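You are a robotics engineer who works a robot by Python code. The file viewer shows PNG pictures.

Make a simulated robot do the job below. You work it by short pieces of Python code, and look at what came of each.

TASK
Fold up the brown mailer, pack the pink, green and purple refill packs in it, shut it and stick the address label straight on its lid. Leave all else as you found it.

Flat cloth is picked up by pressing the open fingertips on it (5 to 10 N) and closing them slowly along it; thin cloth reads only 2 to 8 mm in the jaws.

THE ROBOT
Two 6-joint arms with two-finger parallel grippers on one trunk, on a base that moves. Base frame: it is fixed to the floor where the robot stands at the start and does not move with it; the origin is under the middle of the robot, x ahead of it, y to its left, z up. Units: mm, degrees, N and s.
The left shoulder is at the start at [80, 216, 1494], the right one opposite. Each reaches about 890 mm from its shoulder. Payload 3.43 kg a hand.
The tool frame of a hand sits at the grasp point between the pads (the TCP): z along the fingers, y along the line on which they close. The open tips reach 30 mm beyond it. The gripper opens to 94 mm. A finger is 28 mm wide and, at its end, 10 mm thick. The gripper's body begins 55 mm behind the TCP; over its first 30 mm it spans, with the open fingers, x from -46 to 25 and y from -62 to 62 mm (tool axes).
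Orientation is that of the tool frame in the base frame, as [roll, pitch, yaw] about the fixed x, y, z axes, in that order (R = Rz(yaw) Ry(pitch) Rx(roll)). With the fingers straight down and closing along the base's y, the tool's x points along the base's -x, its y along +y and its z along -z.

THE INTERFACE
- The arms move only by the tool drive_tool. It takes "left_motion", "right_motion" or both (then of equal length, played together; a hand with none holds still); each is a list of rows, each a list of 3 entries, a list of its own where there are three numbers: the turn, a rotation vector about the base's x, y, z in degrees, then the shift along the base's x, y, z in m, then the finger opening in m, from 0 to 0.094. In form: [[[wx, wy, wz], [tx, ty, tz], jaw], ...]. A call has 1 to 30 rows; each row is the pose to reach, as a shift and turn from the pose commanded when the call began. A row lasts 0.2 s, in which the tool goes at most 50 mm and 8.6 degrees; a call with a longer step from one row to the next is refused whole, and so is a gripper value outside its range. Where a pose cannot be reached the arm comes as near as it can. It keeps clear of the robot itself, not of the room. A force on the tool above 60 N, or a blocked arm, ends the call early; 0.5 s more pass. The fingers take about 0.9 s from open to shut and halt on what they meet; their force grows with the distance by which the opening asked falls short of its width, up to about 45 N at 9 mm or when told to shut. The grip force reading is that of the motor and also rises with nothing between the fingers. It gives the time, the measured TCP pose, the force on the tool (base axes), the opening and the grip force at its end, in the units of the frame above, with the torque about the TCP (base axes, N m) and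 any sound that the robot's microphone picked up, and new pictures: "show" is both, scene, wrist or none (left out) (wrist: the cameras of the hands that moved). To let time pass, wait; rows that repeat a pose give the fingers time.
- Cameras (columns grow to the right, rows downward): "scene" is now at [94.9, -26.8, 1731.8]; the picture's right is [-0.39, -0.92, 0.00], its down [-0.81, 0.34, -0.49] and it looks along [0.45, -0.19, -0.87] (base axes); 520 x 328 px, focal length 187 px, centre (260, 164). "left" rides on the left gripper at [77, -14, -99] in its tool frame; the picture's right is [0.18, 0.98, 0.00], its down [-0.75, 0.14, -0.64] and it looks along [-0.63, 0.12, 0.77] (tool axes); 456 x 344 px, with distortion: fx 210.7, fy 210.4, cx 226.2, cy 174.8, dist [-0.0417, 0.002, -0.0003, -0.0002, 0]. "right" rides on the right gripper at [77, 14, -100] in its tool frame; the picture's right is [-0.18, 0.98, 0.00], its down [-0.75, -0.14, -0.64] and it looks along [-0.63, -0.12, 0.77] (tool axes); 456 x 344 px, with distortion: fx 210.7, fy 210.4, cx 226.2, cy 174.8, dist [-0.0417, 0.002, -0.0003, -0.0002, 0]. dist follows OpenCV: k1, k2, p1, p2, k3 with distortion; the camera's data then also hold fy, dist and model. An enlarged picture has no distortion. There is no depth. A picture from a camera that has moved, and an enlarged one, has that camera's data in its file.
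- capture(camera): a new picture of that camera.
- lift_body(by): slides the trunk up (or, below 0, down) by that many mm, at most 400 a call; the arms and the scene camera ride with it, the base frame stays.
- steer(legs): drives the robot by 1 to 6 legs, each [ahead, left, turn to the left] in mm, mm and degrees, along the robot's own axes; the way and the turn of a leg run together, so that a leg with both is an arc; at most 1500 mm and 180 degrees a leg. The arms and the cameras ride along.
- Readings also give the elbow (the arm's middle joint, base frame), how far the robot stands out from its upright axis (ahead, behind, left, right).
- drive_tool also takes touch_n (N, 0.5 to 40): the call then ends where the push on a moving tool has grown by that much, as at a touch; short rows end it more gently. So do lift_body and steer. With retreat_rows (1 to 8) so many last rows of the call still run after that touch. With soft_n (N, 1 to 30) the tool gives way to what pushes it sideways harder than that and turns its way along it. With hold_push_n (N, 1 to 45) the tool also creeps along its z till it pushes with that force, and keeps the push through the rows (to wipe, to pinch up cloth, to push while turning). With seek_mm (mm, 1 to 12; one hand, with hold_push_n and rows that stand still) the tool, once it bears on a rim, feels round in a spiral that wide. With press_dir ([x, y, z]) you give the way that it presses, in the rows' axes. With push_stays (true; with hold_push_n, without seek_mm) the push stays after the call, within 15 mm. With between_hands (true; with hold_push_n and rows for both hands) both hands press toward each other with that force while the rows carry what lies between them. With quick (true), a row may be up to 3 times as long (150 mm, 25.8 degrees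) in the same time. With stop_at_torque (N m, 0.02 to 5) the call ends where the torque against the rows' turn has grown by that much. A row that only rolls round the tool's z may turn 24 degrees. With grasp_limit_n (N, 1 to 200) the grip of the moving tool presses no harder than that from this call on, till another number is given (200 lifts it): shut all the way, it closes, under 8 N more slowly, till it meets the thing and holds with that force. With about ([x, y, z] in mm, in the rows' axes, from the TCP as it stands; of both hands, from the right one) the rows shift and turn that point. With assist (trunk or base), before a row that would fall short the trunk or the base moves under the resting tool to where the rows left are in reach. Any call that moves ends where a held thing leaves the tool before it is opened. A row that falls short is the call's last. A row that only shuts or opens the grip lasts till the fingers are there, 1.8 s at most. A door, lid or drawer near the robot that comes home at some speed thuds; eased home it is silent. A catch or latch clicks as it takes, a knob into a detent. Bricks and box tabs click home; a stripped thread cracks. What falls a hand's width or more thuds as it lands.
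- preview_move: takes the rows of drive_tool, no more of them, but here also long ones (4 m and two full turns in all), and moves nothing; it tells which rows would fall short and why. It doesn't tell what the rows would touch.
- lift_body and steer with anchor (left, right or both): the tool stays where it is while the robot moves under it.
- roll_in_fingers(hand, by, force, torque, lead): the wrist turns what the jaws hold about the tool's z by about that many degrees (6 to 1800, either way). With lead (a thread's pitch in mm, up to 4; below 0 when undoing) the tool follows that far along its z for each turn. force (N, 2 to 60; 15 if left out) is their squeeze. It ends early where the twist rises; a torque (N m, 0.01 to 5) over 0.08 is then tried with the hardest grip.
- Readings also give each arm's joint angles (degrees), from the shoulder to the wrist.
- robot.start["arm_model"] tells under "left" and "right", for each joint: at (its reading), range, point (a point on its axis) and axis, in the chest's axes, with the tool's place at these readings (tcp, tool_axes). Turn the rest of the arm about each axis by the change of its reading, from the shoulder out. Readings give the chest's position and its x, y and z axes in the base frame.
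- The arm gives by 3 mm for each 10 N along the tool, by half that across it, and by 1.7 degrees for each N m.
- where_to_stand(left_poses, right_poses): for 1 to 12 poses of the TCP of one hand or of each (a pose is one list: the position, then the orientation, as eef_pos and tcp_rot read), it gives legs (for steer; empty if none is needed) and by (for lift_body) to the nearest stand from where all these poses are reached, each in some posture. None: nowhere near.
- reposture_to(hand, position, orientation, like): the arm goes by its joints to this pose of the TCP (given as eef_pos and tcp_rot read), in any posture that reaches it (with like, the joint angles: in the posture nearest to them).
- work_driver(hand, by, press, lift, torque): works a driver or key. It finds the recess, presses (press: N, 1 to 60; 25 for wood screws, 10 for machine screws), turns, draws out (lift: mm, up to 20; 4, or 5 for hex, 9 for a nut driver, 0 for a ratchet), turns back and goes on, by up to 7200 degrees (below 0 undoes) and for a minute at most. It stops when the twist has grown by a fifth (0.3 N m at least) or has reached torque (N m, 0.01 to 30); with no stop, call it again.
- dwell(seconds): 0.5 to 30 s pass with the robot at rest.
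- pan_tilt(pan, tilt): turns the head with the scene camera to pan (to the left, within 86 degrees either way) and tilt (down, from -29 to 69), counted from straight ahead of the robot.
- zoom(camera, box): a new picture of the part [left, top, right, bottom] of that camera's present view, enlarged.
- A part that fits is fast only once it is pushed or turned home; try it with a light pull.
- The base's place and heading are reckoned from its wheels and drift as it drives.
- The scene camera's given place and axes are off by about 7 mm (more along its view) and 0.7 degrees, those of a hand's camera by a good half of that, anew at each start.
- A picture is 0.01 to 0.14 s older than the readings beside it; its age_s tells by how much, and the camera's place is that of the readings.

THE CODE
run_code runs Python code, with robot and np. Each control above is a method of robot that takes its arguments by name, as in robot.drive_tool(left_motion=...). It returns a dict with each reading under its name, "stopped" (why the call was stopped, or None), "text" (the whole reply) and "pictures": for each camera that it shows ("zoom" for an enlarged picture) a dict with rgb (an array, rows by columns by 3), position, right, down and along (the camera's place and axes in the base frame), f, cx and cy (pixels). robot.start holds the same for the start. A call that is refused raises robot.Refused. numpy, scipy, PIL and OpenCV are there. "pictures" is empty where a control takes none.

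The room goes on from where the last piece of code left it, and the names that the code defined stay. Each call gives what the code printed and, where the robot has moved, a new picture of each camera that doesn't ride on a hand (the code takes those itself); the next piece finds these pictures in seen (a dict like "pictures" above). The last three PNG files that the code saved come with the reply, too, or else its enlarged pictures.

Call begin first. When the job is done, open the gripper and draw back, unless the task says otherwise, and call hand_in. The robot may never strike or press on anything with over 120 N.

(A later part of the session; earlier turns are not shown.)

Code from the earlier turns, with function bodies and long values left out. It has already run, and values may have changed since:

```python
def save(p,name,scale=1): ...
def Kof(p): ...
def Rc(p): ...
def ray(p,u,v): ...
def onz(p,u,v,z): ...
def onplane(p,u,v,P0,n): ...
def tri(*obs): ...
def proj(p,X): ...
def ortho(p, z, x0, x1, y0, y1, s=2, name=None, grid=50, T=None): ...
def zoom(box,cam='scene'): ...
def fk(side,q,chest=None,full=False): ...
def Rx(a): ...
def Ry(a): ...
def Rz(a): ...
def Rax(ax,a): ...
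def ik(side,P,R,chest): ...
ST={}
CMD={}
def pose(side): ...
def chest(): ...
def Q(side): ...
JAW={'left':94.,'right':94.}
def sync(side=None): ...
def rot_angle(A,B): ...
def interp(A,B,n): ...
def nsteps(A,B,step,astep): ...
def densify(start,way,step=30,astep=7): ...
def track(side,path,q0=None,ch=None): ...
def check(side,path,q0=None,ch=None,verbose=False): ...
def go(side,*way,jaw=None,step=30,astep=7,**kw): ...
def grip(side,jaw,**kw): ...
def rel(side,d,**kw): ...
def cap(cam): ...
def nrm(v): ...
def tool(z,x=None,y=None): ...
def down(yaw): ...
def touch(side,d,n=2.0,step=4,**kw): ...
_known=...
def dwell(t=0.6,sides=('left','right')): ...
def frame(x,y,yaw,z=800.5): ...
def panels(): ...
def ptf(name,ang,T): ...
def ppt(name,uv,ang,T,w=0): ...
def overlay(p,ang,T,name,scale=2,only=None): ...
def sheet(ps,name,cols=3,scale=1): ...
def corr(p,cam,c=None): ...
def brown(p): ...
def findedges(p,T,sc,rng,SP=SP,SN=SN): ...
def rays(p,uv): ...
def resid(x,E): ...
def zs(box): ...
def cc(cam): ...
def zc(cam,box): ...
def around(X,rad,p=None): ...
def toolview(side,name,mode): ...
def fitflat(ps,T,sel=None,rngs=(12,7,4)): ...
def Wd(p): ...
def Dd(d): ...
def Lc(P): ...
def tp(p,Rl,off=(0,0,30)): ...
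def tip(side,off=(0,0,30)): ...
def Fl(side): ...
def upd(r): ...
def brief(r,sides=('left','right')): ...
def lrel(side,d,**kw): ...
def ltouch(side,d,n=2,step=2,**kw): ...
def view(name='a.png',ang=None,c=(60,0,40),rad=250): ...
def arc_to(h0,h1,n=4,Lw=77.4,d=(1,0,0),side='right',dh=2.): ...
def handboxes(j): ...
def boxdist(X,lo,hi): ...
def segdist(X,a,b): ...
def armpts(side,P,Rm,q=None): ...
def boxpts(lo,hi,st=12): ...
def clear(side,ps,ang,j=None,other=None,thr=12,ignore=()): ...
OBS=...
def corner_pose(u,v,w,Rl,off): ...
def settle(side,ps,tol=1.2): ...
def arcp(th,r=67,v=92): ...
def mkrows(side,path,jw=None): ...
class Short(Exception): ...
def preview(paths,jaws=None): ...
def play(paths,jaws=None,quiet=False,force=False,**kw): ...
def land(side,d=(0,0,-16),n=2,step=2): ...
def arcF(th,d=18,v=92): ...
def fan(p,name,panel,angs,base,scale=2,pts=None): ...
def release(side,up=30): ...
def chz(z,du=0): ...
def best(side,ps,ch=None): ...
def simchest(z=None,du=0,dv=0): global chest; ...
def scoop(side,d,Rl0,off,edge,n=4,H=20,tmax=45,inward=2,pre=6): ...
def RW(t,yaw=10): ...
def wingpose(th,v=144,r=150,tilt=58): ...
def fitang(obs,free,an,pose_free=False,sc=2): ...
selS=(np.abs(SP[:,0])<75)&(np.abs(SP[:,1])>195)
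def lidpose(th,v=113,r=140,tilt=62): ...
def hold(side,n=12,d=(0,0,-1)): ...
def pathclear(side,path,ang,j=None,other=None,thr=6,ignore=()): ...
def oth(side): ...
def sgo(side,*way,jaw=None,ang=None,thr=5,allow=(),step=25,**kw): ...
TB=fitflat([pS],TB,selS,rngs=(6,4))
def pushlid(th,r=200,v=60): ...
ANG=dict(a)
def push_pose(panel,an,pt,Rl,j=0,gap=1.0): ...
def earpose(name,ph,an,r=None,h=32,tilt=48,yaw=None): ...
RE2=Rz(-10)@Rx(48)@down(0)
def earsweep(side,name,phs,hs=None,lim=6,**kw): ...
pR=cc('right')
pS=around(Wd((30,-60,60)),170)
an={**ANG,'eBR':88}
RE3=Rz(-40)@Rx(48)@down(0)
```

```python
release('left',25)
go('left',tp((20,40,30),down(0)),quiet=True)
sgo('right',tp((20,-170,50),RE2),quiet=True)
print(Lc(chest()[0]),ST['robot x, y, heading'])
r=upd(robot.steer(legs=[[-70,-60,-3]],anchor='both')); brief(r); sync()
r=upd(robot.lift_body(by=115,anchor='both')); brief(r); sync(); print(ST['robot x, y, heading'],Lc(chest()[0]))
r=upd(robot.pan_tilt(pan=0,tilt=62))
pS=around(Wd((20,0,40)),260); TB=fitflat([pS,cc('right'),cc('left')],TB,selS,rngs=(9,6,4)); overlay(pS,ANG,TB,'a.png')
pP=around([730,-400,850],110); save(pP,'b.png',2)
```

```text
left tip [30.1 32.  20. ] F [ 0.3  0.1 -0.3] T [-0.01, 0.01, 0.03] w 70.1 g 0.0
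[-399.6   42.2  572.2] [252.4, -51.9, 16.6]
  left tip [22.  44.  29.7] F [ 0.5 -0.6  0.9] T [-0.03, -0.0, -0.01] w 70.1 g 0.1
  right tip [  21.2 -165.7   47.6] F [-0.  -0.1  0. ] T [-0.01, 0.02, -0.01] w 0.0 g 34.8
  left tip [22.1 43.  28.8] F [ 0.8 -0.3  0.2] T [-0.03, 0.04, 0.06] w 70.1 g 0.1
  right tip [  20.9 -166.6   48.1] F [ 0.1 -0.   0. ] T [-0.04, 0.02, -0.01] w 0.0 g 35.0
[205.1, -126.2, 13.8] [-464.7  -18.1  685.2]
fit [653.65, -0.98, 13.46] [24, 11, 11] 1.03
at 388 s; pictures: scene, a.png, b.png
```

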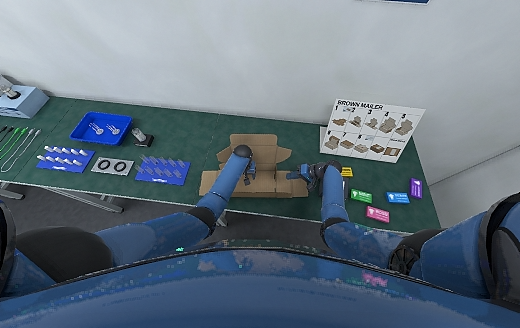

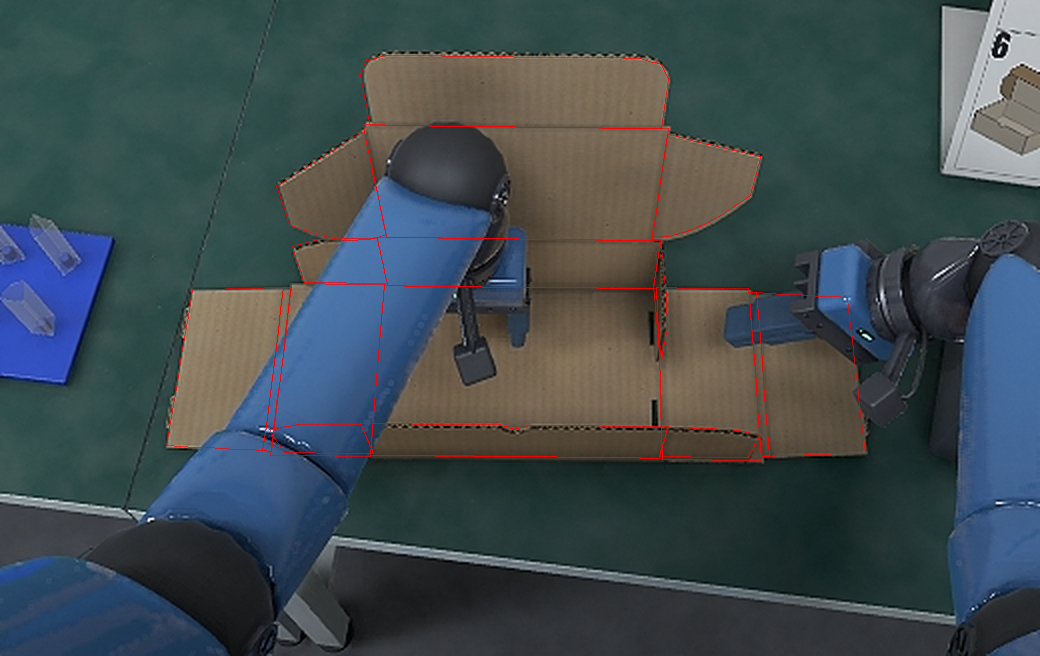

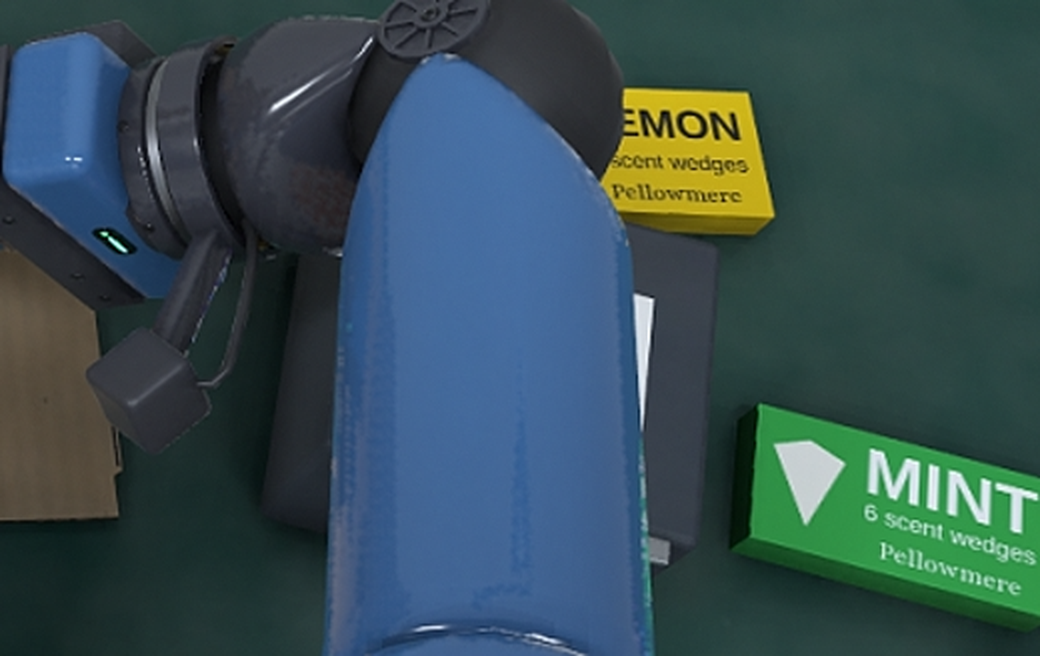

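```python
go('left',tp((29,55,20),down(0)),tp((29,55,9),down(0)),step=12,jaw=50,quiet=True); settle('left',tp((29,55,9),down(0)))
land('left'); hold('left',18)
RE3=Rz(-25)@Rx(48)@down(0)
sgo('right',tp((-10,-165,70),Rz(-14)@Rx(48)@down(0)),tp((-40,-178,97),Rz(-20)@Rx(48)@down(0)),tp((-105,-178,97),RE3),tp((-112,-170,40),RE3),earpose('eFR',-18,ANG,h=17)[0])
earsweep('right','eFR',[-5,5,15,25])
earsweep('right','eFR',[35,45])
earsweep('right','eFR',[55,65,75])
earsweep('right','eFR',[85,95,105])
earsweep('right','eFR',[115,122,129],hs=24)
earsweep('right','eFR',[120,110,100,90,80,68],hs=24)
pR=cc('right'); pS=around(Wd((0,-80,40)),150)
an={**ANG,'eFR':88}
overlay(pR,an,TB,'b.png'); overlay(pS,an,TB,'a.png')
```

```text
left tip [29.8 53.5  1.5] F [-0.4 -0.1  0.8] T [0.03, 0.03, -0.06] w 50.4 g 0.0
  STOPPED: stopped in row 5 (left hand): the force on the tool changed by as much as was asked; the commanded pose now li
  left tip [29.9 53.5  1.4] F [-3.9  2.7 16.1] T [-0.01, 0.1, -0.01] w 50.4 g 0.0
  right tip [-105.1 -154.2   16.9] F [-0.5  0.5 -0.5] T [0.02, -0.03, 0.0] w 0.0 g 35.3
25  right tip [ -67.4 -159.4   21.1] F [-0.7 -0.3 -1.4] T [-0.01, 0.01, 0.03] w 0.0 g 34.9
45  right tip [ -52.8 -149.5   23.6] F [-1.2 -0.8 -1.2] T [-0.03, 0.05, 0.01] w 0.0 g 34.7
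75  right tip [ -34.2 -131.9   23.5] F [-1.  -1.5 -0.4] T [-0.05, 0.04, 0.06] w 0.0 g 34.8
105  right tip [ -24.2 -110.8   25.6] F [-0.2 -1.4  0.3] T [-0.01, -0.02, 0.03] w 0.0 g 34.8
129  right tip [-25.  -92.1  26.6] F [ 0.1 -1.5 -0. ] T [-0.01, 0.01, 0.01] w 0.0 g 34.6
68  right tip [ -36.3 -135.9   24.8] F [0.  0.2 0.1] T [0.01, -0.01, 0.0] w 0.0 g 35.1
at 408 s; pictures: scene, b.png, a.png
```

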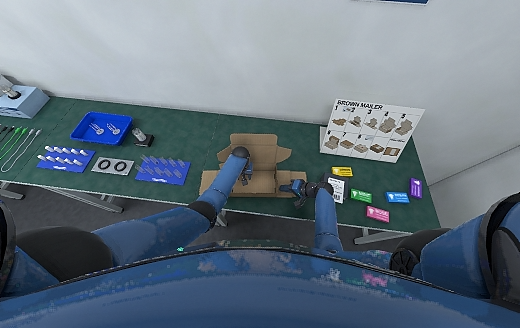

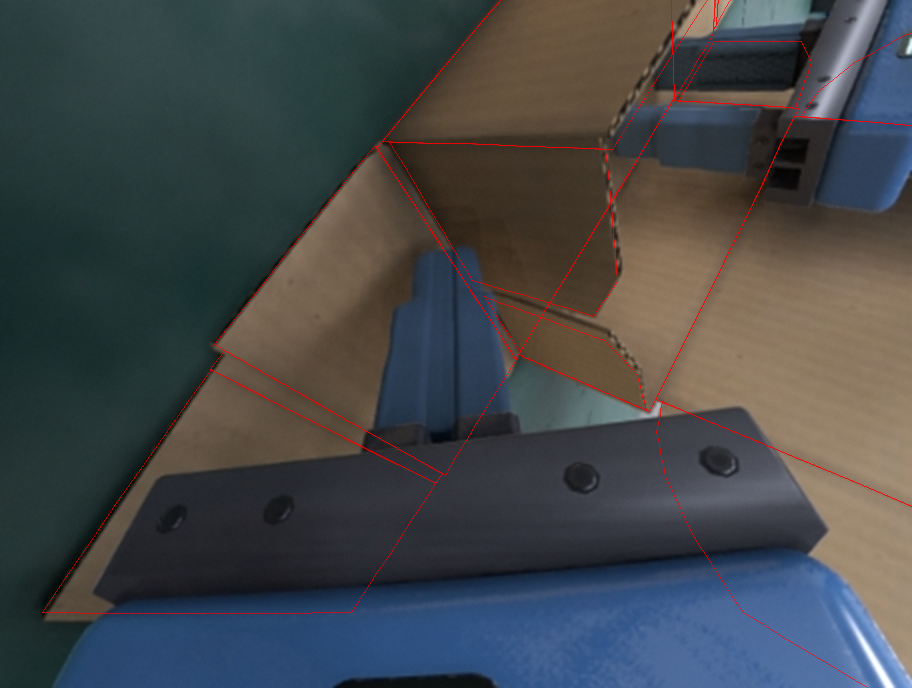

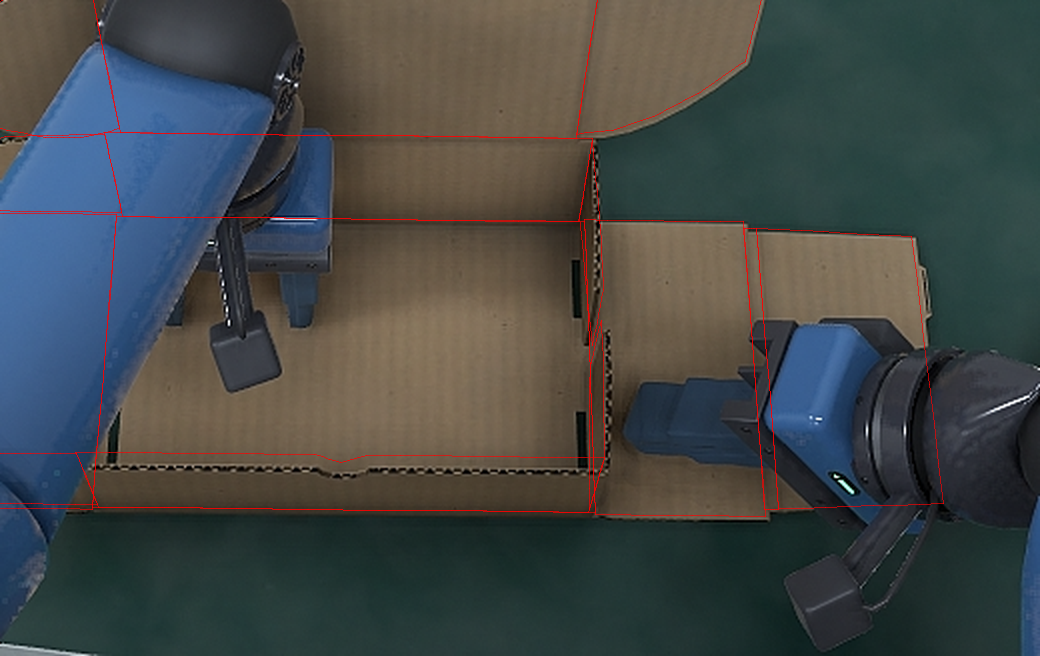

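```python
ANG.update(eFR=88,eBR=89,F=88,B=87.5)
sgo('right',tp((-30,-170,70),Rx(25)@down(0)),tp((-40,-230,120),down(-20)),tp((-40,-290,130),down(-70)),jaw=94,quiet=True); dwell(0.5,[])
pR=cc('right'); save(pR,'b.png',2); pRa=pR
sgo('right',tp((-150,-330,130),down(0)),quiet=True); dwell(0.5,[])
pRb=cc('right'); save(pRb,'c.png',2)
sgo('right',tp((-110,-220,120),down(0)),quiet=True,jaw=0); dwell(0.5,[])
pP=around([730,-400,850],110); save(pP,'a.png',2)
```

```text
Traceback (most recent call last):
  File "code66", line 3, in <module>
    sgo('right',tp((-30,-170,70),Rx(25)@down(0)),tp((-40,-230,120),down(-20)),tp((-40,-290,130),down(-70)),jaw=94,quiet=True); dwell(0.5,[])
    ~~~^^^^^^^^^^^^^^^^^^^^^^^^^^^^^^^^^^^^^^^^^^^^^^^^^^^^^^^^^^^^^^^^^^^^^^^^^^^^^^^^^^^^^^^^^^^^^^^^^^^^^^^^^^^^^^^^^^^^^^
  File "code49", line 16, in sgo
    if bad: raise Short(f'clearance {bad}')
            ^^^^^^^^^^^^^^^^^^^^^^^^^^^^^^^
Short: clearance {'f-/oR': 1.8, 'f-/sR': 2.1, 'f+/eFR': -1.2}
at 408 s; pictures: none, as the robot has not moved
```

```python
sgo('right',tp((-30,-170,70),Rx(25)@down(0)),tp((-40,-230,120),down(-20)),quiet=True)
sgo('right',tp((-40,-290,130),down(-70)),jaw=94,quiet=True); dwell(0.5,[])
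pR=cc('right'); save(pR,'b.png',2); pRa=pR
sgo('right',tp((-110,-340,130),Ry(-8)@down(0)),quiet=True); dwell(0.5,[])
pRb=cc('right'); save(pRb,'c.png',2)
sgo('right',tp((-110,-200,120),down(0)),quiet=True,jaw=0); dwell(0.5,[])
pP=around([730,-400,850],110); save(pP,'a.png',2)
```

```text
at 419 s; pictures: scene, b.png, c.png, a.png
```

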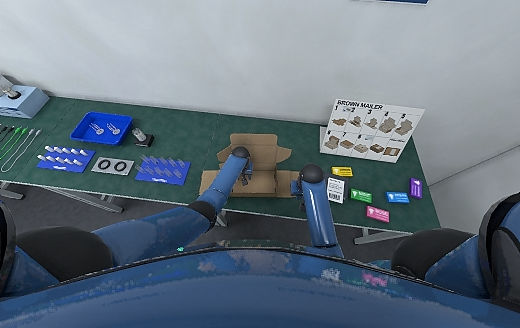

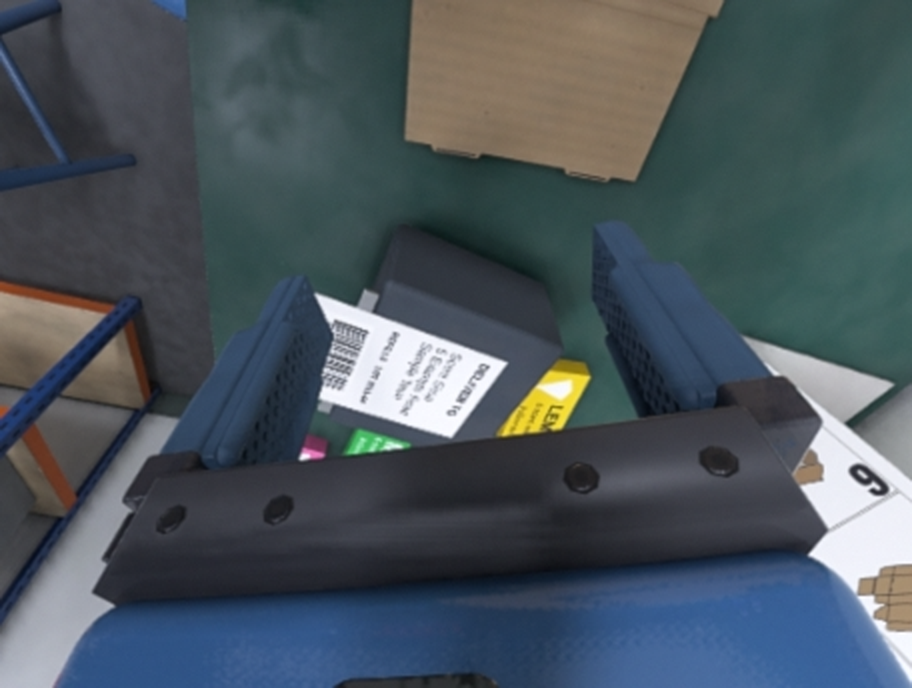

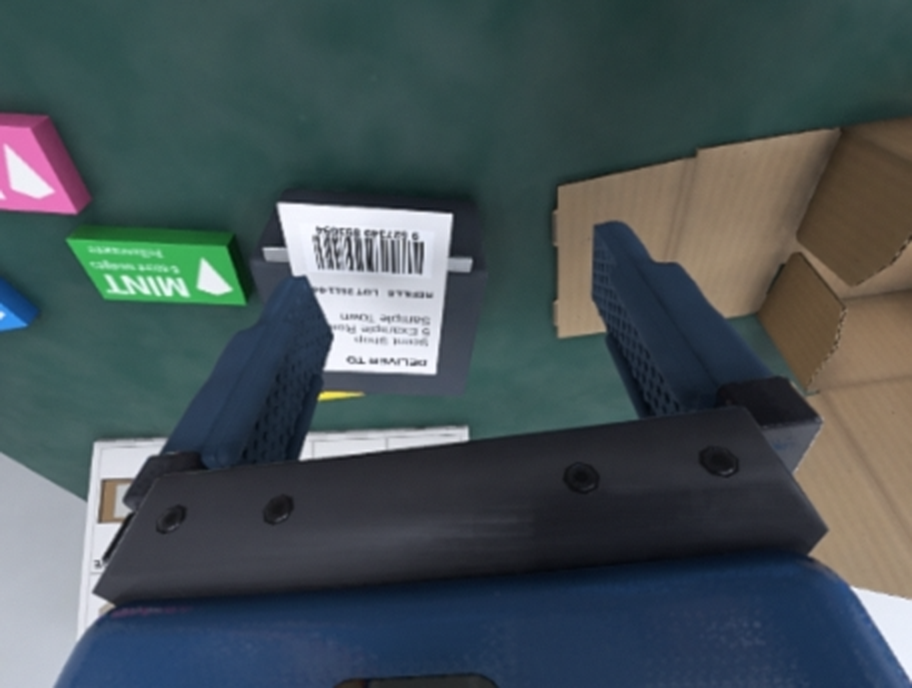

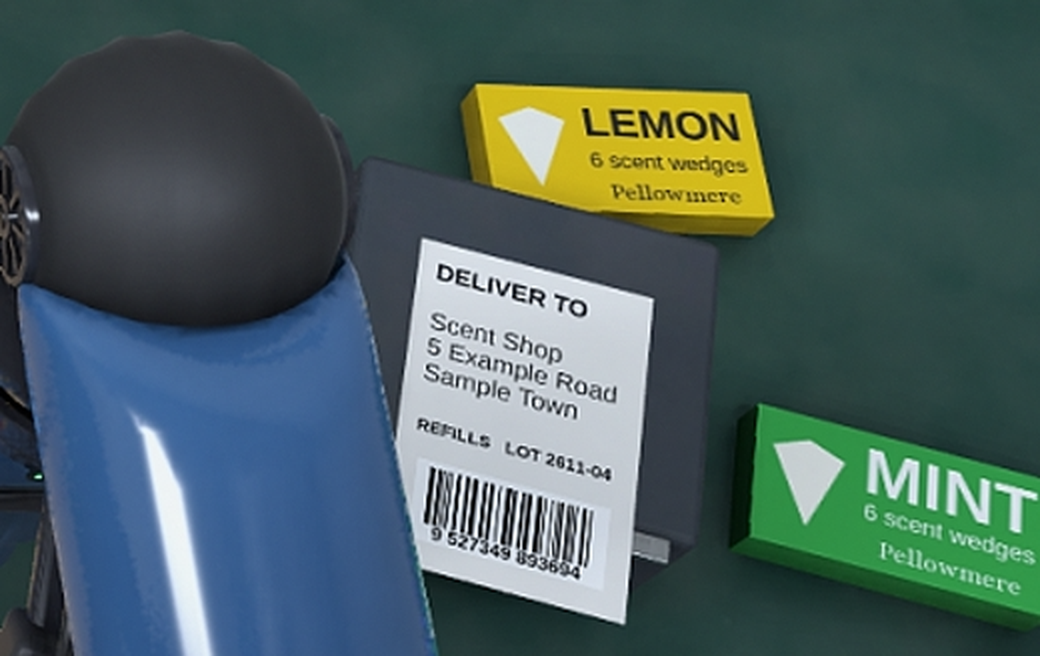

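```python
def t2(*o): 
    X,e=tri(*[(p,(u+.5)/2-.5,(v+.5)/2-.5) for p,u,v in o]); print(X,Lc(X),e); return X
t2((pRa,507,362),(pRb,437,374),(pP,422,238))
t2((pRa,313,292),(pRb,452,213))
t2((pRb,277,203),(pP,626,624))
t2((pRa,453,437),(pP,654,298))
t2((pRa,561,345),(pRb,463,393),(pP,366,157))
t2((pRa,390,281),(pRb,486,268))
print(Lc(onz(pRa,401/2,227/2,800)),Lc(onz(pRa,546/2,286/2,800)),onz(pRa,401/2,227/2,800),onz(pRa,546/2,286/2,800))
```

```text
[ 742.6 -357.   875.5] [   3.6 -366.9   75. ] [0.9, 0.6, 1.2]
[ 631.2 -352.8  873.1] [-103.7 -337.    72.6] [0.4, 0.4]
[ 622.1 -425.1  883.6] [-129.4 -405.2   83.1] [0.5, 0.5]
[ 742.2 -435.6  870.8] [ -15.1 -443.3   70.3] [0.8, 0.8]
[ 769.3 -337.9  870.8] [  34.  -354.6   70.3] [1.7, 0.9, 0.9]
[ 665.1 -333.9  868.8] [ -66.4 -326.5   68.3] [1.0, 1.0]
[ -65.9 -329.5   -0.5] [  38.5 -356.9   -0.5] [ 666.3 -336.8  800. ] [ 774.2 -339.1  800. ]
at 419 s; pictures: none, as the robot has not moved
```

```python
OBS['printer']=np.concatenate([boxpts([663,-455,800],[776,-333,872],7),boxpts([624,-436,870],[665,-352,877],6)])
def edge_contact(side,d,Rl0,off,edge,n=4):
    d=np.array(d,float); edge=np.array([*edge,0.])
    go(side,tp(edge-d*5+[0,0,9],Rl0,off),step=15,quiet=True); settle(side,tp(edge-d*5+[0,0,7],Rl0,off))
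    land(side,(0,0,-12),step=1)
    lrel(side,(0,0,0.3),quiet=True)
    for k in range(8):
        play({side:[CMD[side]]*4},hold_push_n=n,press_dir=Dd(d).tolist(),quiet=True); upd(robot.dwell(seconds=.5))
        c=tip(side,off); f=-Fl(side)@d; print('   push',c,Fl(side))
        if f>n*.6 and (c-edge)@d>-2.5: return c
        if (c-edge)@d>6: raise Short('passed the edge')
    raise Short('no edge')
def flap_scoop(side,s,u=5,n=3.5,H=46):
    d=np.array([0,-s,0.]); off=(0,-s*10.5,30)
    c0=edge_contact(side,d,down(0),off,(u,s*275.1),n); path=[]
    for h in list(np.arange(1,10,1.))+list(np.arange(10,H+.1,2.)):
        t=np.interp(h,[3,12,25,46],[0,12,22,36])
        path.append(tp(c0+[0,0,h]+d*(160-np.sqrt(160**2-h*h))*1.1,Rx(-s*t)@down(0),off))
    P0,R0=CMD[side]; B0=tp(c0,down(0),off); path=[(P-B0[0]+P0,Rm@B0[1].T@R0) for P,Rm in path]
    print(pathclear(side,path,None,0,oth(side),thr=10))
    play({side:path},hold_push_n=n,press_dir=Dd(d).tolist()); dwell(0.6); print('corner',c0,'->',tip(side,off))
sgo('right',tp((5,-283,100),down(0),(0,10.5,30)),tp((5,-281,30),down(0),(0,10.5,30)),quiet=True)
flap_scoop('right',-1)
pR=cc('right'); pS=around(Wd((0,-170,40)),150)
an={**ANG,'oR':13,'sR':4,'iR':4}
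overlay(pR,an,TB,'b.png'); overlay(pS,an,TB,'a.png')
```

```text
right tip [   5.5 -291.5   -0.8] F [ 0.1 -0.3  0.9] T [0.01, 0.02, -0.02] w 0.1 g 31.2
  STOPPED: stopped in row 10 (right hand): the force on the tool changed by as much as was asked; the commanded pose now 
   push [   5.  -277.9    0.3] [-0.1 -0.1  0. ]
   push [   5.9 -276.1   -0.6] [ 0.3 -2.8  0.1]
{'f+/table': 0.8, 'f-/table': 0.9, 'body/printer': 7.8}
  right tip [   6.  -274.8   39.2] F [ 0.1 -1.8  0.2] T [-0.01, 0.0, 0.03] w 0.1 g 30.8
  left tip [28.4 53.9  2.9] F [-1.9  3.7 16.8] T [0.01, 0.12, -0.05] w 50.4 g 0.0
  right tip [   6.  -274.7   39.1] F [ 0.5 -2.3  0.1] T [0.01, 0.01, 0.04] w 0.1 g 31.1
corner [   5.9 -276.1   -0.6] -> [   6.  -266.3   45.3]
at 436 s; pictures: scene, b.png, a.png
```

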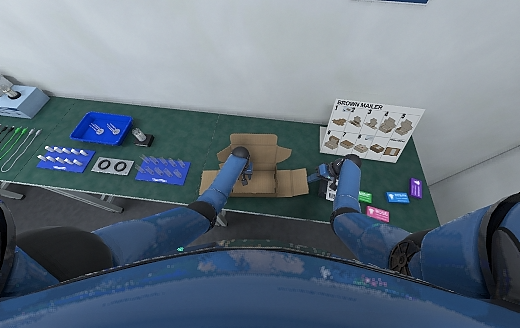

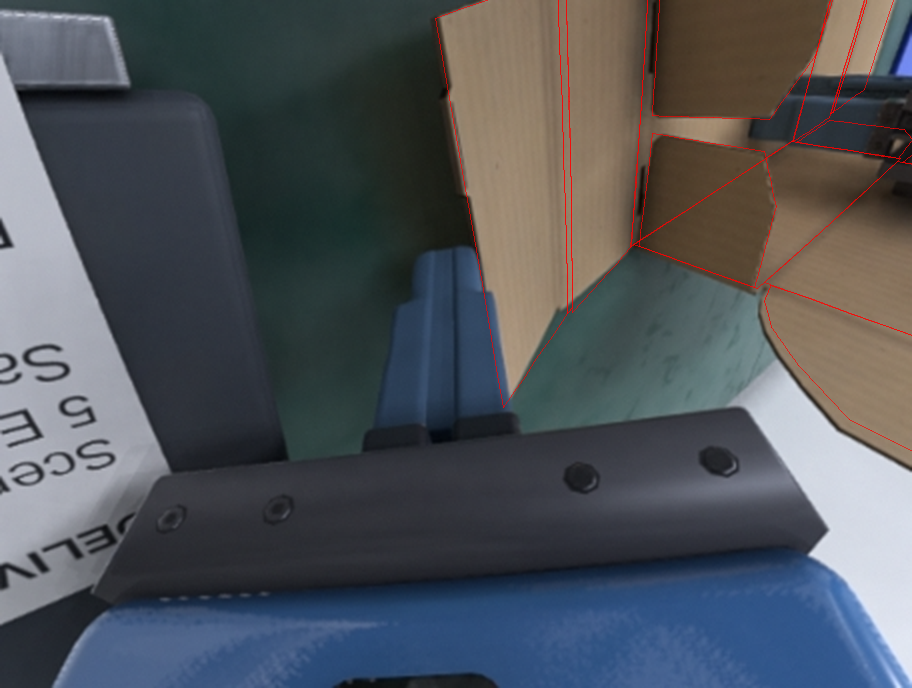

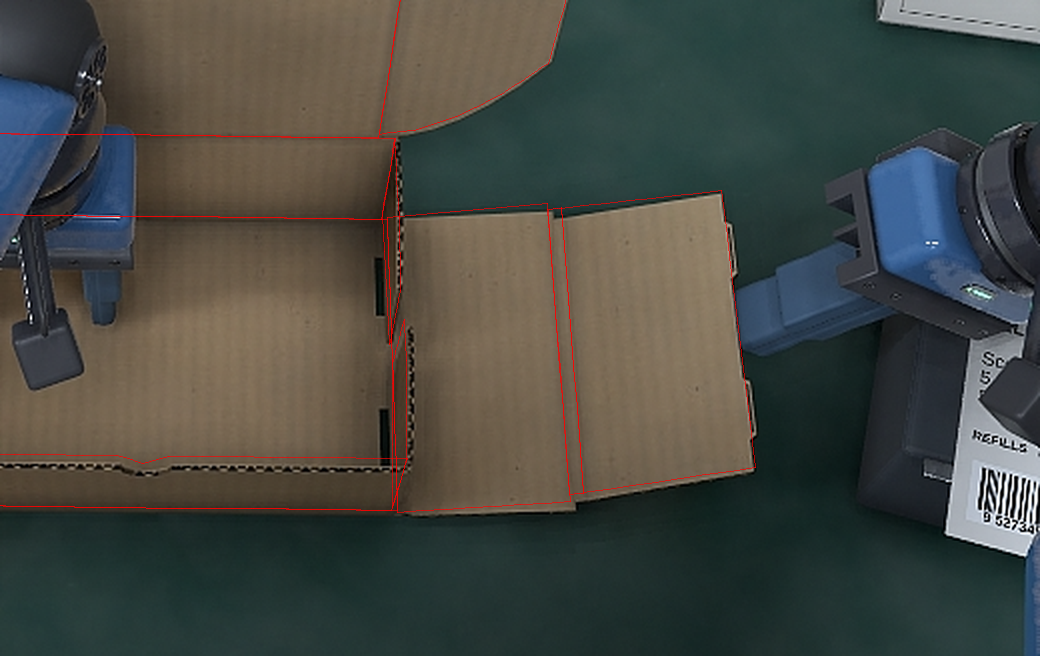

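```python
def sidepose(s,x,w,tilt,j,u=5,inner=False):
    # (x,w): outer (or inner) bottom corner of the finger nearest the box's middle
    return tp((u,s*x,w),Rx(-s*tilt)@down(0),(0,-s*(j/2+(0 if inner else 10.5)),30))
def raisepose(s,th,j=0,u=5):
    r=np.interp(th,[16,20,25,32],[157,152,145,137]); t=np.interp(th,[16,20,25,32,45,80,95],[36,42,48,50,48,18,10])
    c,sn=np.cos(np.radians(th)),np.sin(np.radians(th)); return sidepose(s,114.9+r*c+sn,1+r*sn-c,t,j,u)
def run(side,way,jaws=None,step=8,lim=7,label='',**kw):
    path=[];js=[];A=CMD[side];j0=JAW[side]
    for i,B in enumerate(way):
        j1=j0 if jaws is None else jaws[i]
        n=max(nsteps(A,B,step,4),int(np.ceil(abs(j1-j0)/6))); path+=interp(A,B,n); js+=list(np.linspace(j0,j1,n+1)[1:]); A=B;j0=j1
    r=play({side:path},{side:js},quiet=True,**kw)
    for l in r['text'].split('\n'):
        if l and not l.startswith(_known): print('  >>',l)
    print(label,end=''); dwell(0.6,[side])
    if np.linalg.norm(Fl(side))>lim: raise Short('force')
print(pathclear('right',[raisepose(-1,t) for t in range(18,96,4)],None,0,oth('right'),thr=10))
run('right',[raisepose(-1,t) for t in(20,25,32)],label='32')
run('right',[raisepose(-1,t) for t in(40,48,56)],label='56')
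run('right',[raisepose(-1,t,j) for t,j in((62,18),(68,36),(74,54))],[18,36,54],label='74')
pR0=cc('right'); overlay(pR0,{**ANG,'oR':70,'sR':5,'iR':5},TB,'c.png')
run('right',[raisepose(-1,t,54) for t in(80,86,92)],label='92')
pR=cc('right'); pS=around(Wd((0,-100,70)),150)
an={**ANG,'oR':88,'sR':5,'iR':5}
overlay(pR,an,TB,'b.png'); overlay(pS,an,TB,'a.png')
```

```text
{'body/printer': 3.6}
32  right tip [   2.3 -237.2   64. ] F [-0.1 -0.9 -0.4] T [-0.07, 0.05, -0.01] w 0.1 g 31.3
56  right tip [   2.  -201.3  108.3] F [ 0.5 -1.4  0.2] T [0.01, -0.02, -0.03] w 0.1 g 31.1
74  right tip [   2.9 -187.2  118.3] F [ 0.5 -1.1  0.7] T [0.04, -0.01, -0.04] w 54.1 g 0.0
92  right tip [   2.4 -148.3  130.5] F [ 0.5 -0.7  0.6] T [-0.04, 0.01, -0.02] w 54.1 g 0.0
at 447 s; pictures: scene, c.png, b.png, a.png
```

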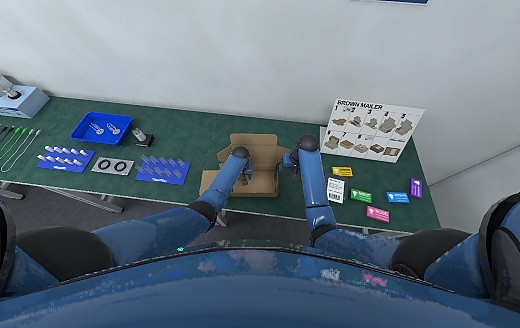

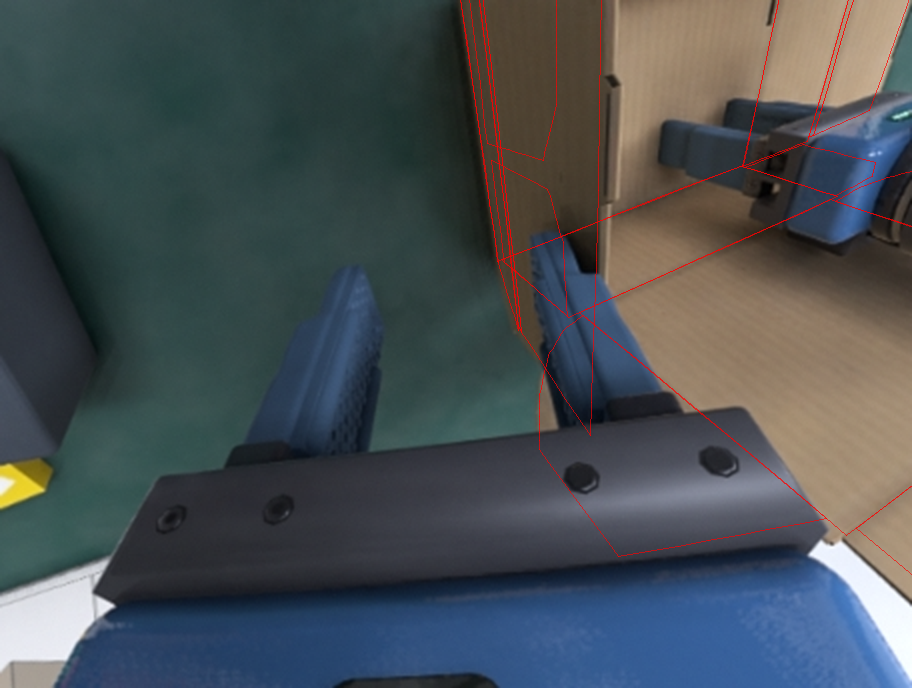

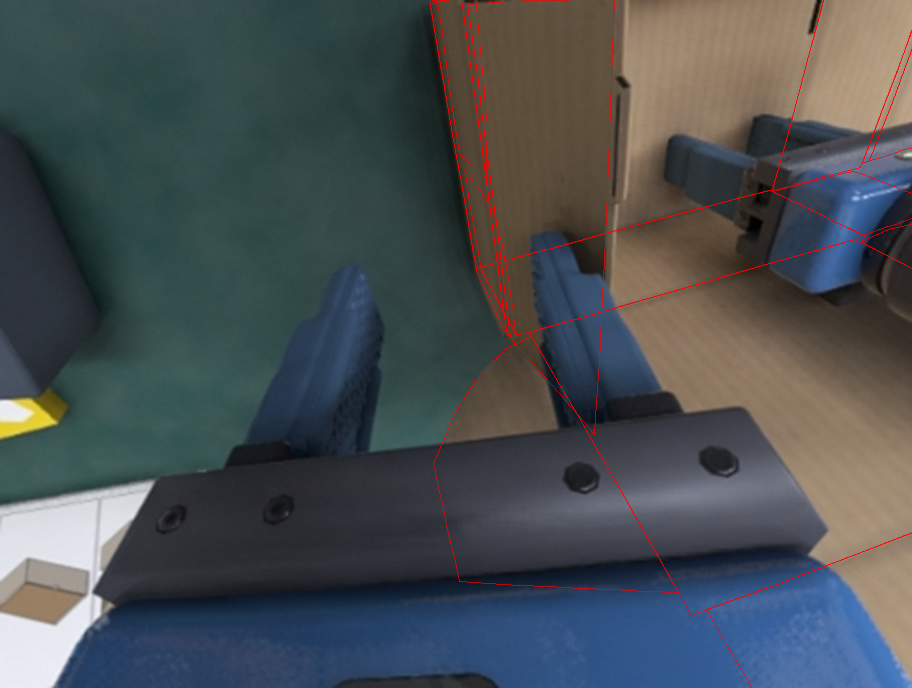

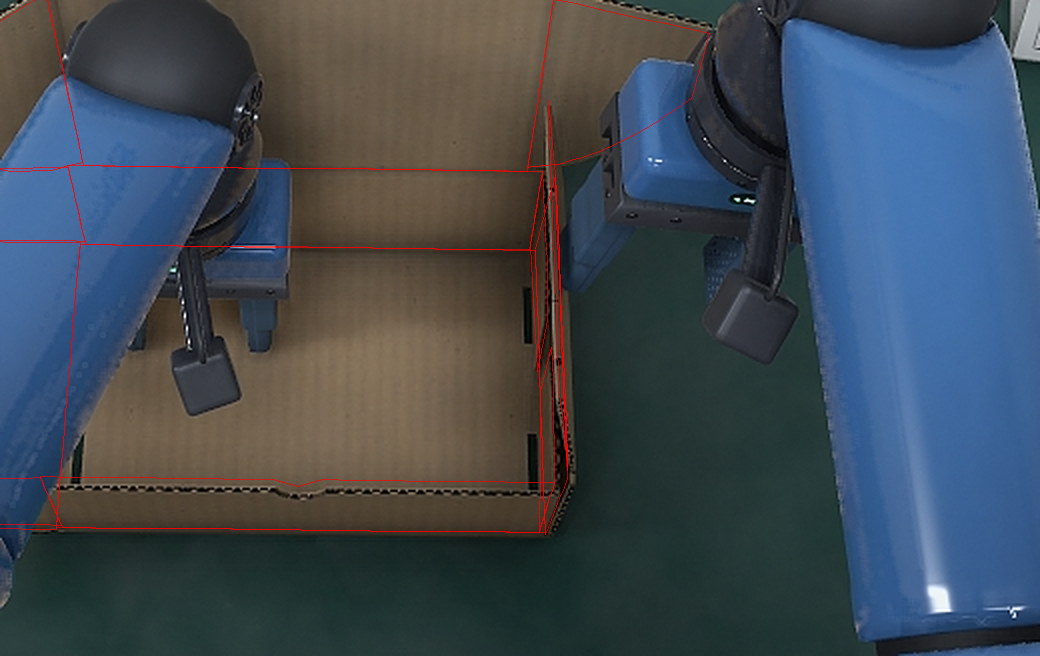

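```python
def flap_pt(ps,d):
    h=np.radians(ps/2);p=np.radians(ps)
    return np.array([114.9-6.4*np.sin(h)-d*np.sin(p)+np.cos(p),78.9+6.4*np.cos(h)+d*np.cos(p)+np.sin(p)])
def rollpose(s,ps,u=3):
    if ps<90:
        j=np.interp(ps,[15,60],[54,58]); x,w=flap_pt(ps,np.interp(ps,[10,90],[53,58])); return sidepose(s,x,w,np.interp(ps,[10,85],[10,0]),j,u),j
    x,w=flap_pt(ps,np.interp(ps,[90,120,150,180],[47,52,58,60])); j=np.interp(ps,[95,125],[121,117.5])-x
    return sidepose(s,x,w,0,j,u,True),j
def roll(side,s,pss,**kw):
    w=[rollpose(s,p) for p in pss]; run(side,[a for a,b in w],[b for a,b in w],label=str(pss[-1]),step=6,**kw)
for ps in(20,45,70,90,110,130,150,170,180):
    p,j=rollpose(-1,ps); print(ps,round(j),best('right',p),clear('right',p,{**ANG,'oR':90,'sR':ps/2,'iR':ps/2},j,oth('right'),thr=6))
roll('right',-1,[20,30,40])
roll('right',-1,[50,60,70])
roll('right',-1,[80,90,100])
pR=cc('right'); pS=around(Wd((0,-70,70)),150); pL=cc('left')
an={**ANG,'oR':90,'sR':50,'iR':50}
overlay(pR,an,TB,'b.png'); overlay(pS,an,TB,'a.png')
```

```text
20 54 (14, [-9, 7, 0, 95, 9, -101, 11]) {'f+/iR': 2.0}
45 57 (16, [-14, 8, 0, 93, 5, -99, 15]) {'f+/iR': 2.8}
70 58 (18, [-18, 9, 0, 88, 2, -97, 18]) {'f+/iR': 1.6}
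90 58 (21, [-20, 10, 0, 84, 0, -94, 20]) {'f+/iR': 1.0}
110 57 (25, [-20, 10, 0, 80, 0, -90, 20]) {'f-/oR': 4.4, 'f-/sR': 4.4, 'f+/iR': 1.5, 'f-/eFR': 5.0}
130 50 (28, [-20, 10, 0, 76, 0, -87, 20]) {'f-/oR': 2.6, 'F-/oR': 1.6, 'f-/sR': 2.9, 'F-/sR': 1.6, 'f+/iR': 2.2, 'f-/eFR': 3.2, 'f-/eBR': 4.4}
150 39 (31, [-19, 11, 0, 73, 0, -84, 19]) {'f-/oR': 2.6, 'F-/oR': 1.6, 'F-/sR': 1.6, 'f+/iR': 1.0, 'f-/eFR': 3.2, 'F-/eFR': 2.2, 'f-/eBR': 4.4, 'F-/eBR': 3.4}
170 20 (33, [-18, 10, 0, 71, 0, -82, 18]) {'f-/oR': 2.6, 'F-/oR': 1.6, 'F-/sR': 1.6, 'f+/iR': 1.2, 'F+/iR': 5.4, 'f-/eFR': 3.2, 'F-/eFR': 2.2, 'f-/eBR': 4.4, 'F-/eBR': 3.4}
180 10 (33, [-17, 10, 0, 71, 0, -82, 17]) {'f-/oR': 2.6, 'F-/oR': 1.6, 'F+/sR': -0.0, 'F-/sR': 1.6, 'f+/iR': 1.0, 'F+/iR': -0.0, 'f-/eFR': 3.2, 'F+/eFR': 5.6, 'F-/eFR': 2.2, 'f+/eBR': 5.4, 'f-/eBR': 4.4, 'F+/eBR': 4.4, 'F-/eBR': 3.4}
40  right tip [   1.7 -116.4  123. ] F [ 0.1 -1.9  0.9] T [0.0, -0.03, -0.05] w 56.4 g 0.0
70  right tip [  0.9 -99.4 104.9] F [-0.4 -0.2  1.6] T [0.04, 0.02, 0.03] w 58.2 g 0.0
100  right tip [  1.  -92.5  75.8] F [ 1.1 -0.5  1.7] T [0.03, -0.04, -0.01] w 58.0 g 0.0
at 454 s; pictures: scene, b.png, a.png
```

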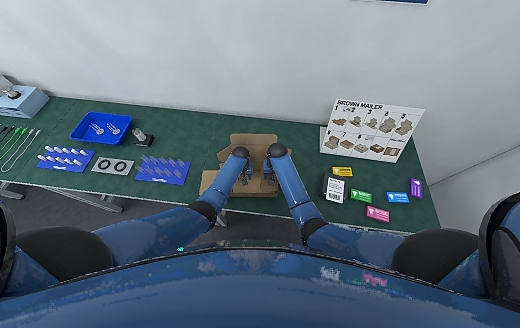

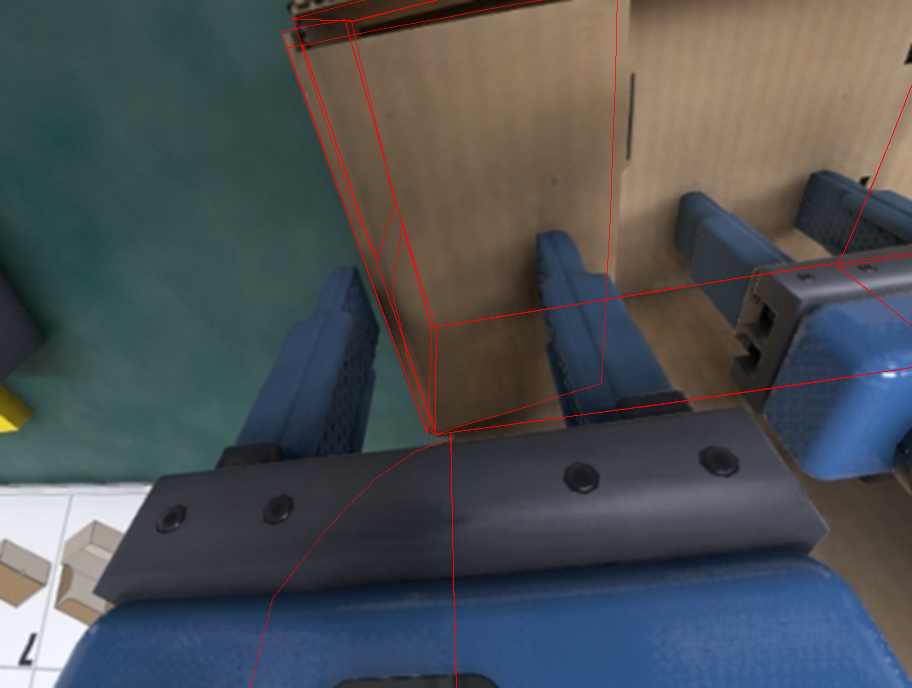

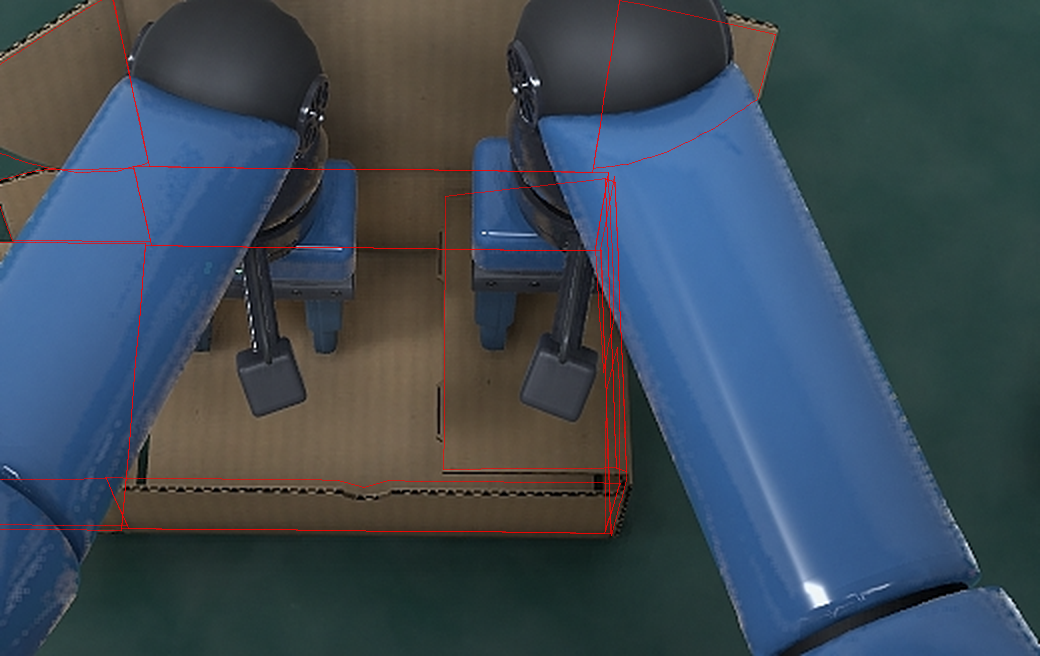

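```python
roll('right',-1,[110,120,130])
roll('right',-1,[140,150])
pR0=cc('right'); overlay(pR0,{**ANG,'oR':90,'sR':75,'iR':75},TB,'c.png')
roll('right',-1,[158,166],lim=9)
pR=cc('right'); pS=around(Wd((0,-70,50)),120); pL=cc('left')
an={**ANG,'oR':90,'sR':83,'iR':83}
overlay(pR,an,TB,'b.png'); overlay(pS,an,TB,'a.png')
```

```text
! right off by 5.9 mm 0.3 deg
130  right tip [  0.5 -92.5  54.7] F [-1.8 -2.2 13.6] T [-0.25, 0.01, 0.01] w 50.9 g 3.3
Traceback (most recent call last):
  File "code72", line 2, in <module>
    roll('right',-1,[110,120,130])
    ~~~~^^^^^^^^^^^^^^^^^^^^^^^^^^
  File "code71", line 11, in roll
    w=[rollpose(s,p) for p in pss]; run(side,[a for a,b in w],[b for a,b in w],label=str(pss[-1]),step=6,**kw)
                                    ~~~^^^^^^^^^^^^^^^^^^^^^^^^^^^^^^^^^^^^^^^^^^^^^^^^^^^^^^^^^^^^^^^^^^^^^^^
  File "code70", line 17, in run
    if np.linalg.norm(Fl(side))>lim: raise Short('force')
                                     ^^^^^^^^^^^^^^^^^^^^
Short: force
at 457 s; pictures: scene
```

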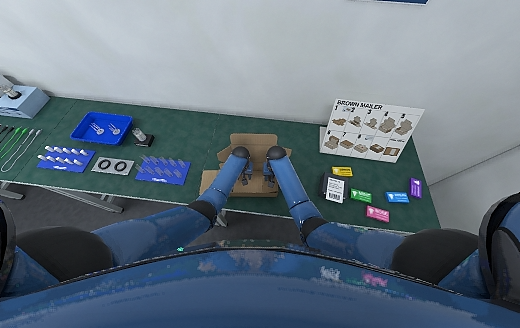

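```python
pR0=cc('right'); save(pR0,'c.png',2)
def rollpose(s,ps,u=3,tilt=None):
    if ps<90:
        j=np.interp(ps,[15,60],[54,58]); x,w=flap_pt(ps,np.interp(ps,[10,90],[53,58])); return sidepose(s,x,w,np.interp(ps,[10,85],[10,0]),j,u),j
    t=np.interp(ps,[95,115,150,168],[0,11,11,4]) if tilt is None else tilt
    x,w=flap_pt(ps,np.interp(ps,[90,120,150,180],[47,52,58,60])); j=(np.interp(ps,[95,120],[121,117])-x)/np.cos(np.radians(t))
    return sidepose(s,x,w,t,j,u,True),j
p,j=rollpose(-1,112,tilt=2); run('right',[p],[j],label='up')
roll('right',-1,[114,116])
roll('right',-1,[122,130])
pR=cc('right'); overlay(pR,{**ANG,'oR':90,'sR':65,'iR':65},TB,'b.png')
```

```text
up  right tip [  0.2 -91.8  61.5] F [ 0.5 -0.1  0.8] T [-0.0, -0.02, -0.02] w 55.7 g 0.0
116  right tip [  1.4 -90.9  55.3] F [-0.7 -1.   1. ] T [-0.0, 0.03, -0.03] w 55.7 g 0.5
130  right tip [  0.5 -92.8  43.8] F [ 0.1 -3.   3.9] T [-0.13, -0.01, 0.03] w 51.4 g 1.9
at 462 s; pictures: scene, c.png, b.png
```

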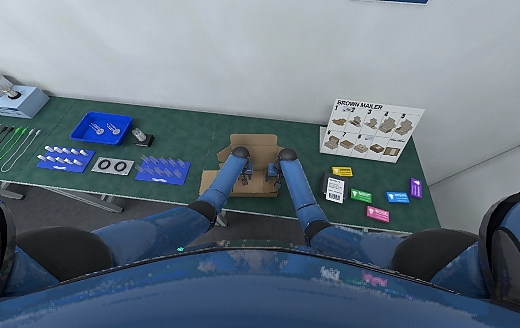

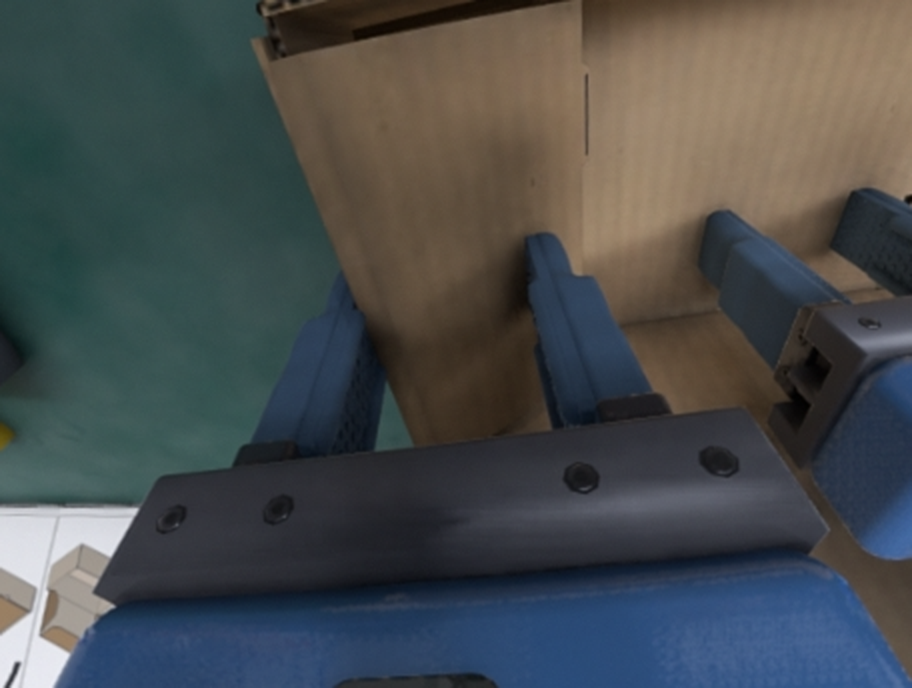

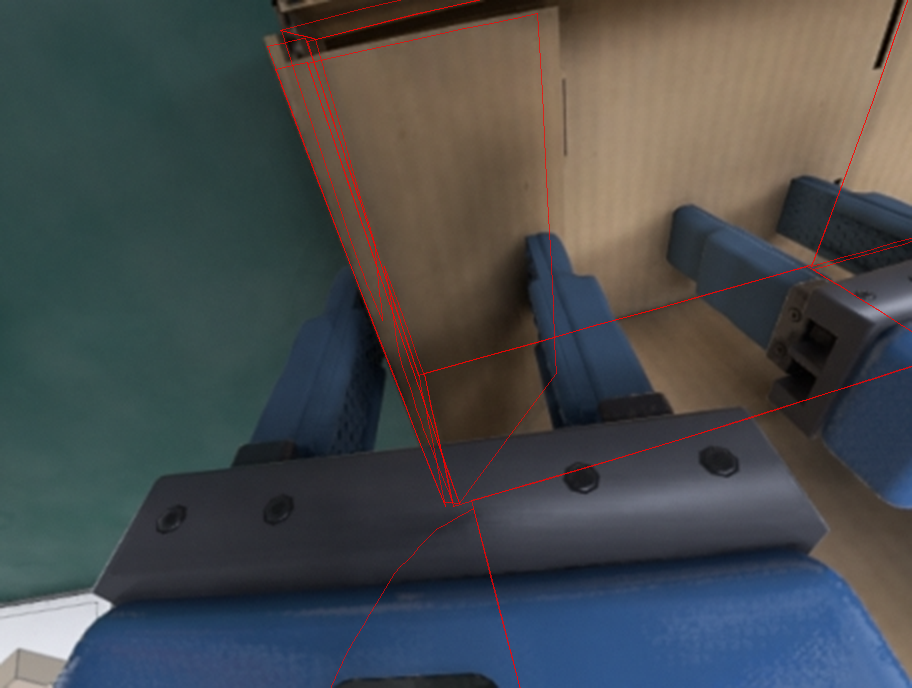

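```python
roll('right',-1,[138,145],lim=10)
roll('right',-1,[152,158],lim=10)
pR0=cc('right'); overlay(pR0,{**ANG,'oR':90,'sR':79,'iR':79},TB,'c.png')
roll('right',-1,[163,168],lim=10)
pR=cc('right'); pS=around(Wd((0,-70,50)),120); pL=cc('left')
an={**ANG,'oR':90,'sR':84,'iR':84}
overlay(pR,an,TB,'b.png'); overlay(pS,an,TB,'a.png')
```

```text
145  right tip [  1.1 -96.1  30.2] F [ 0.7 -3.1  3.3] T [-0.09, 0.03, 0.0] w 42.9 g 2.2
158  right tip [   1.2 -103.    23.9] F [-1.4 -1.7  2.3] T [-0.06, 0.06, -0.01] w 32.1 g 3.1
168  right tip [   1.4 -105.4   21.8] F [-0.5  2.1  5.6] T [0.46, 0.2, 0.05] w 26.5 g 20.0
at 467 s; pictures: scene, c.png, b.png, a.png
```

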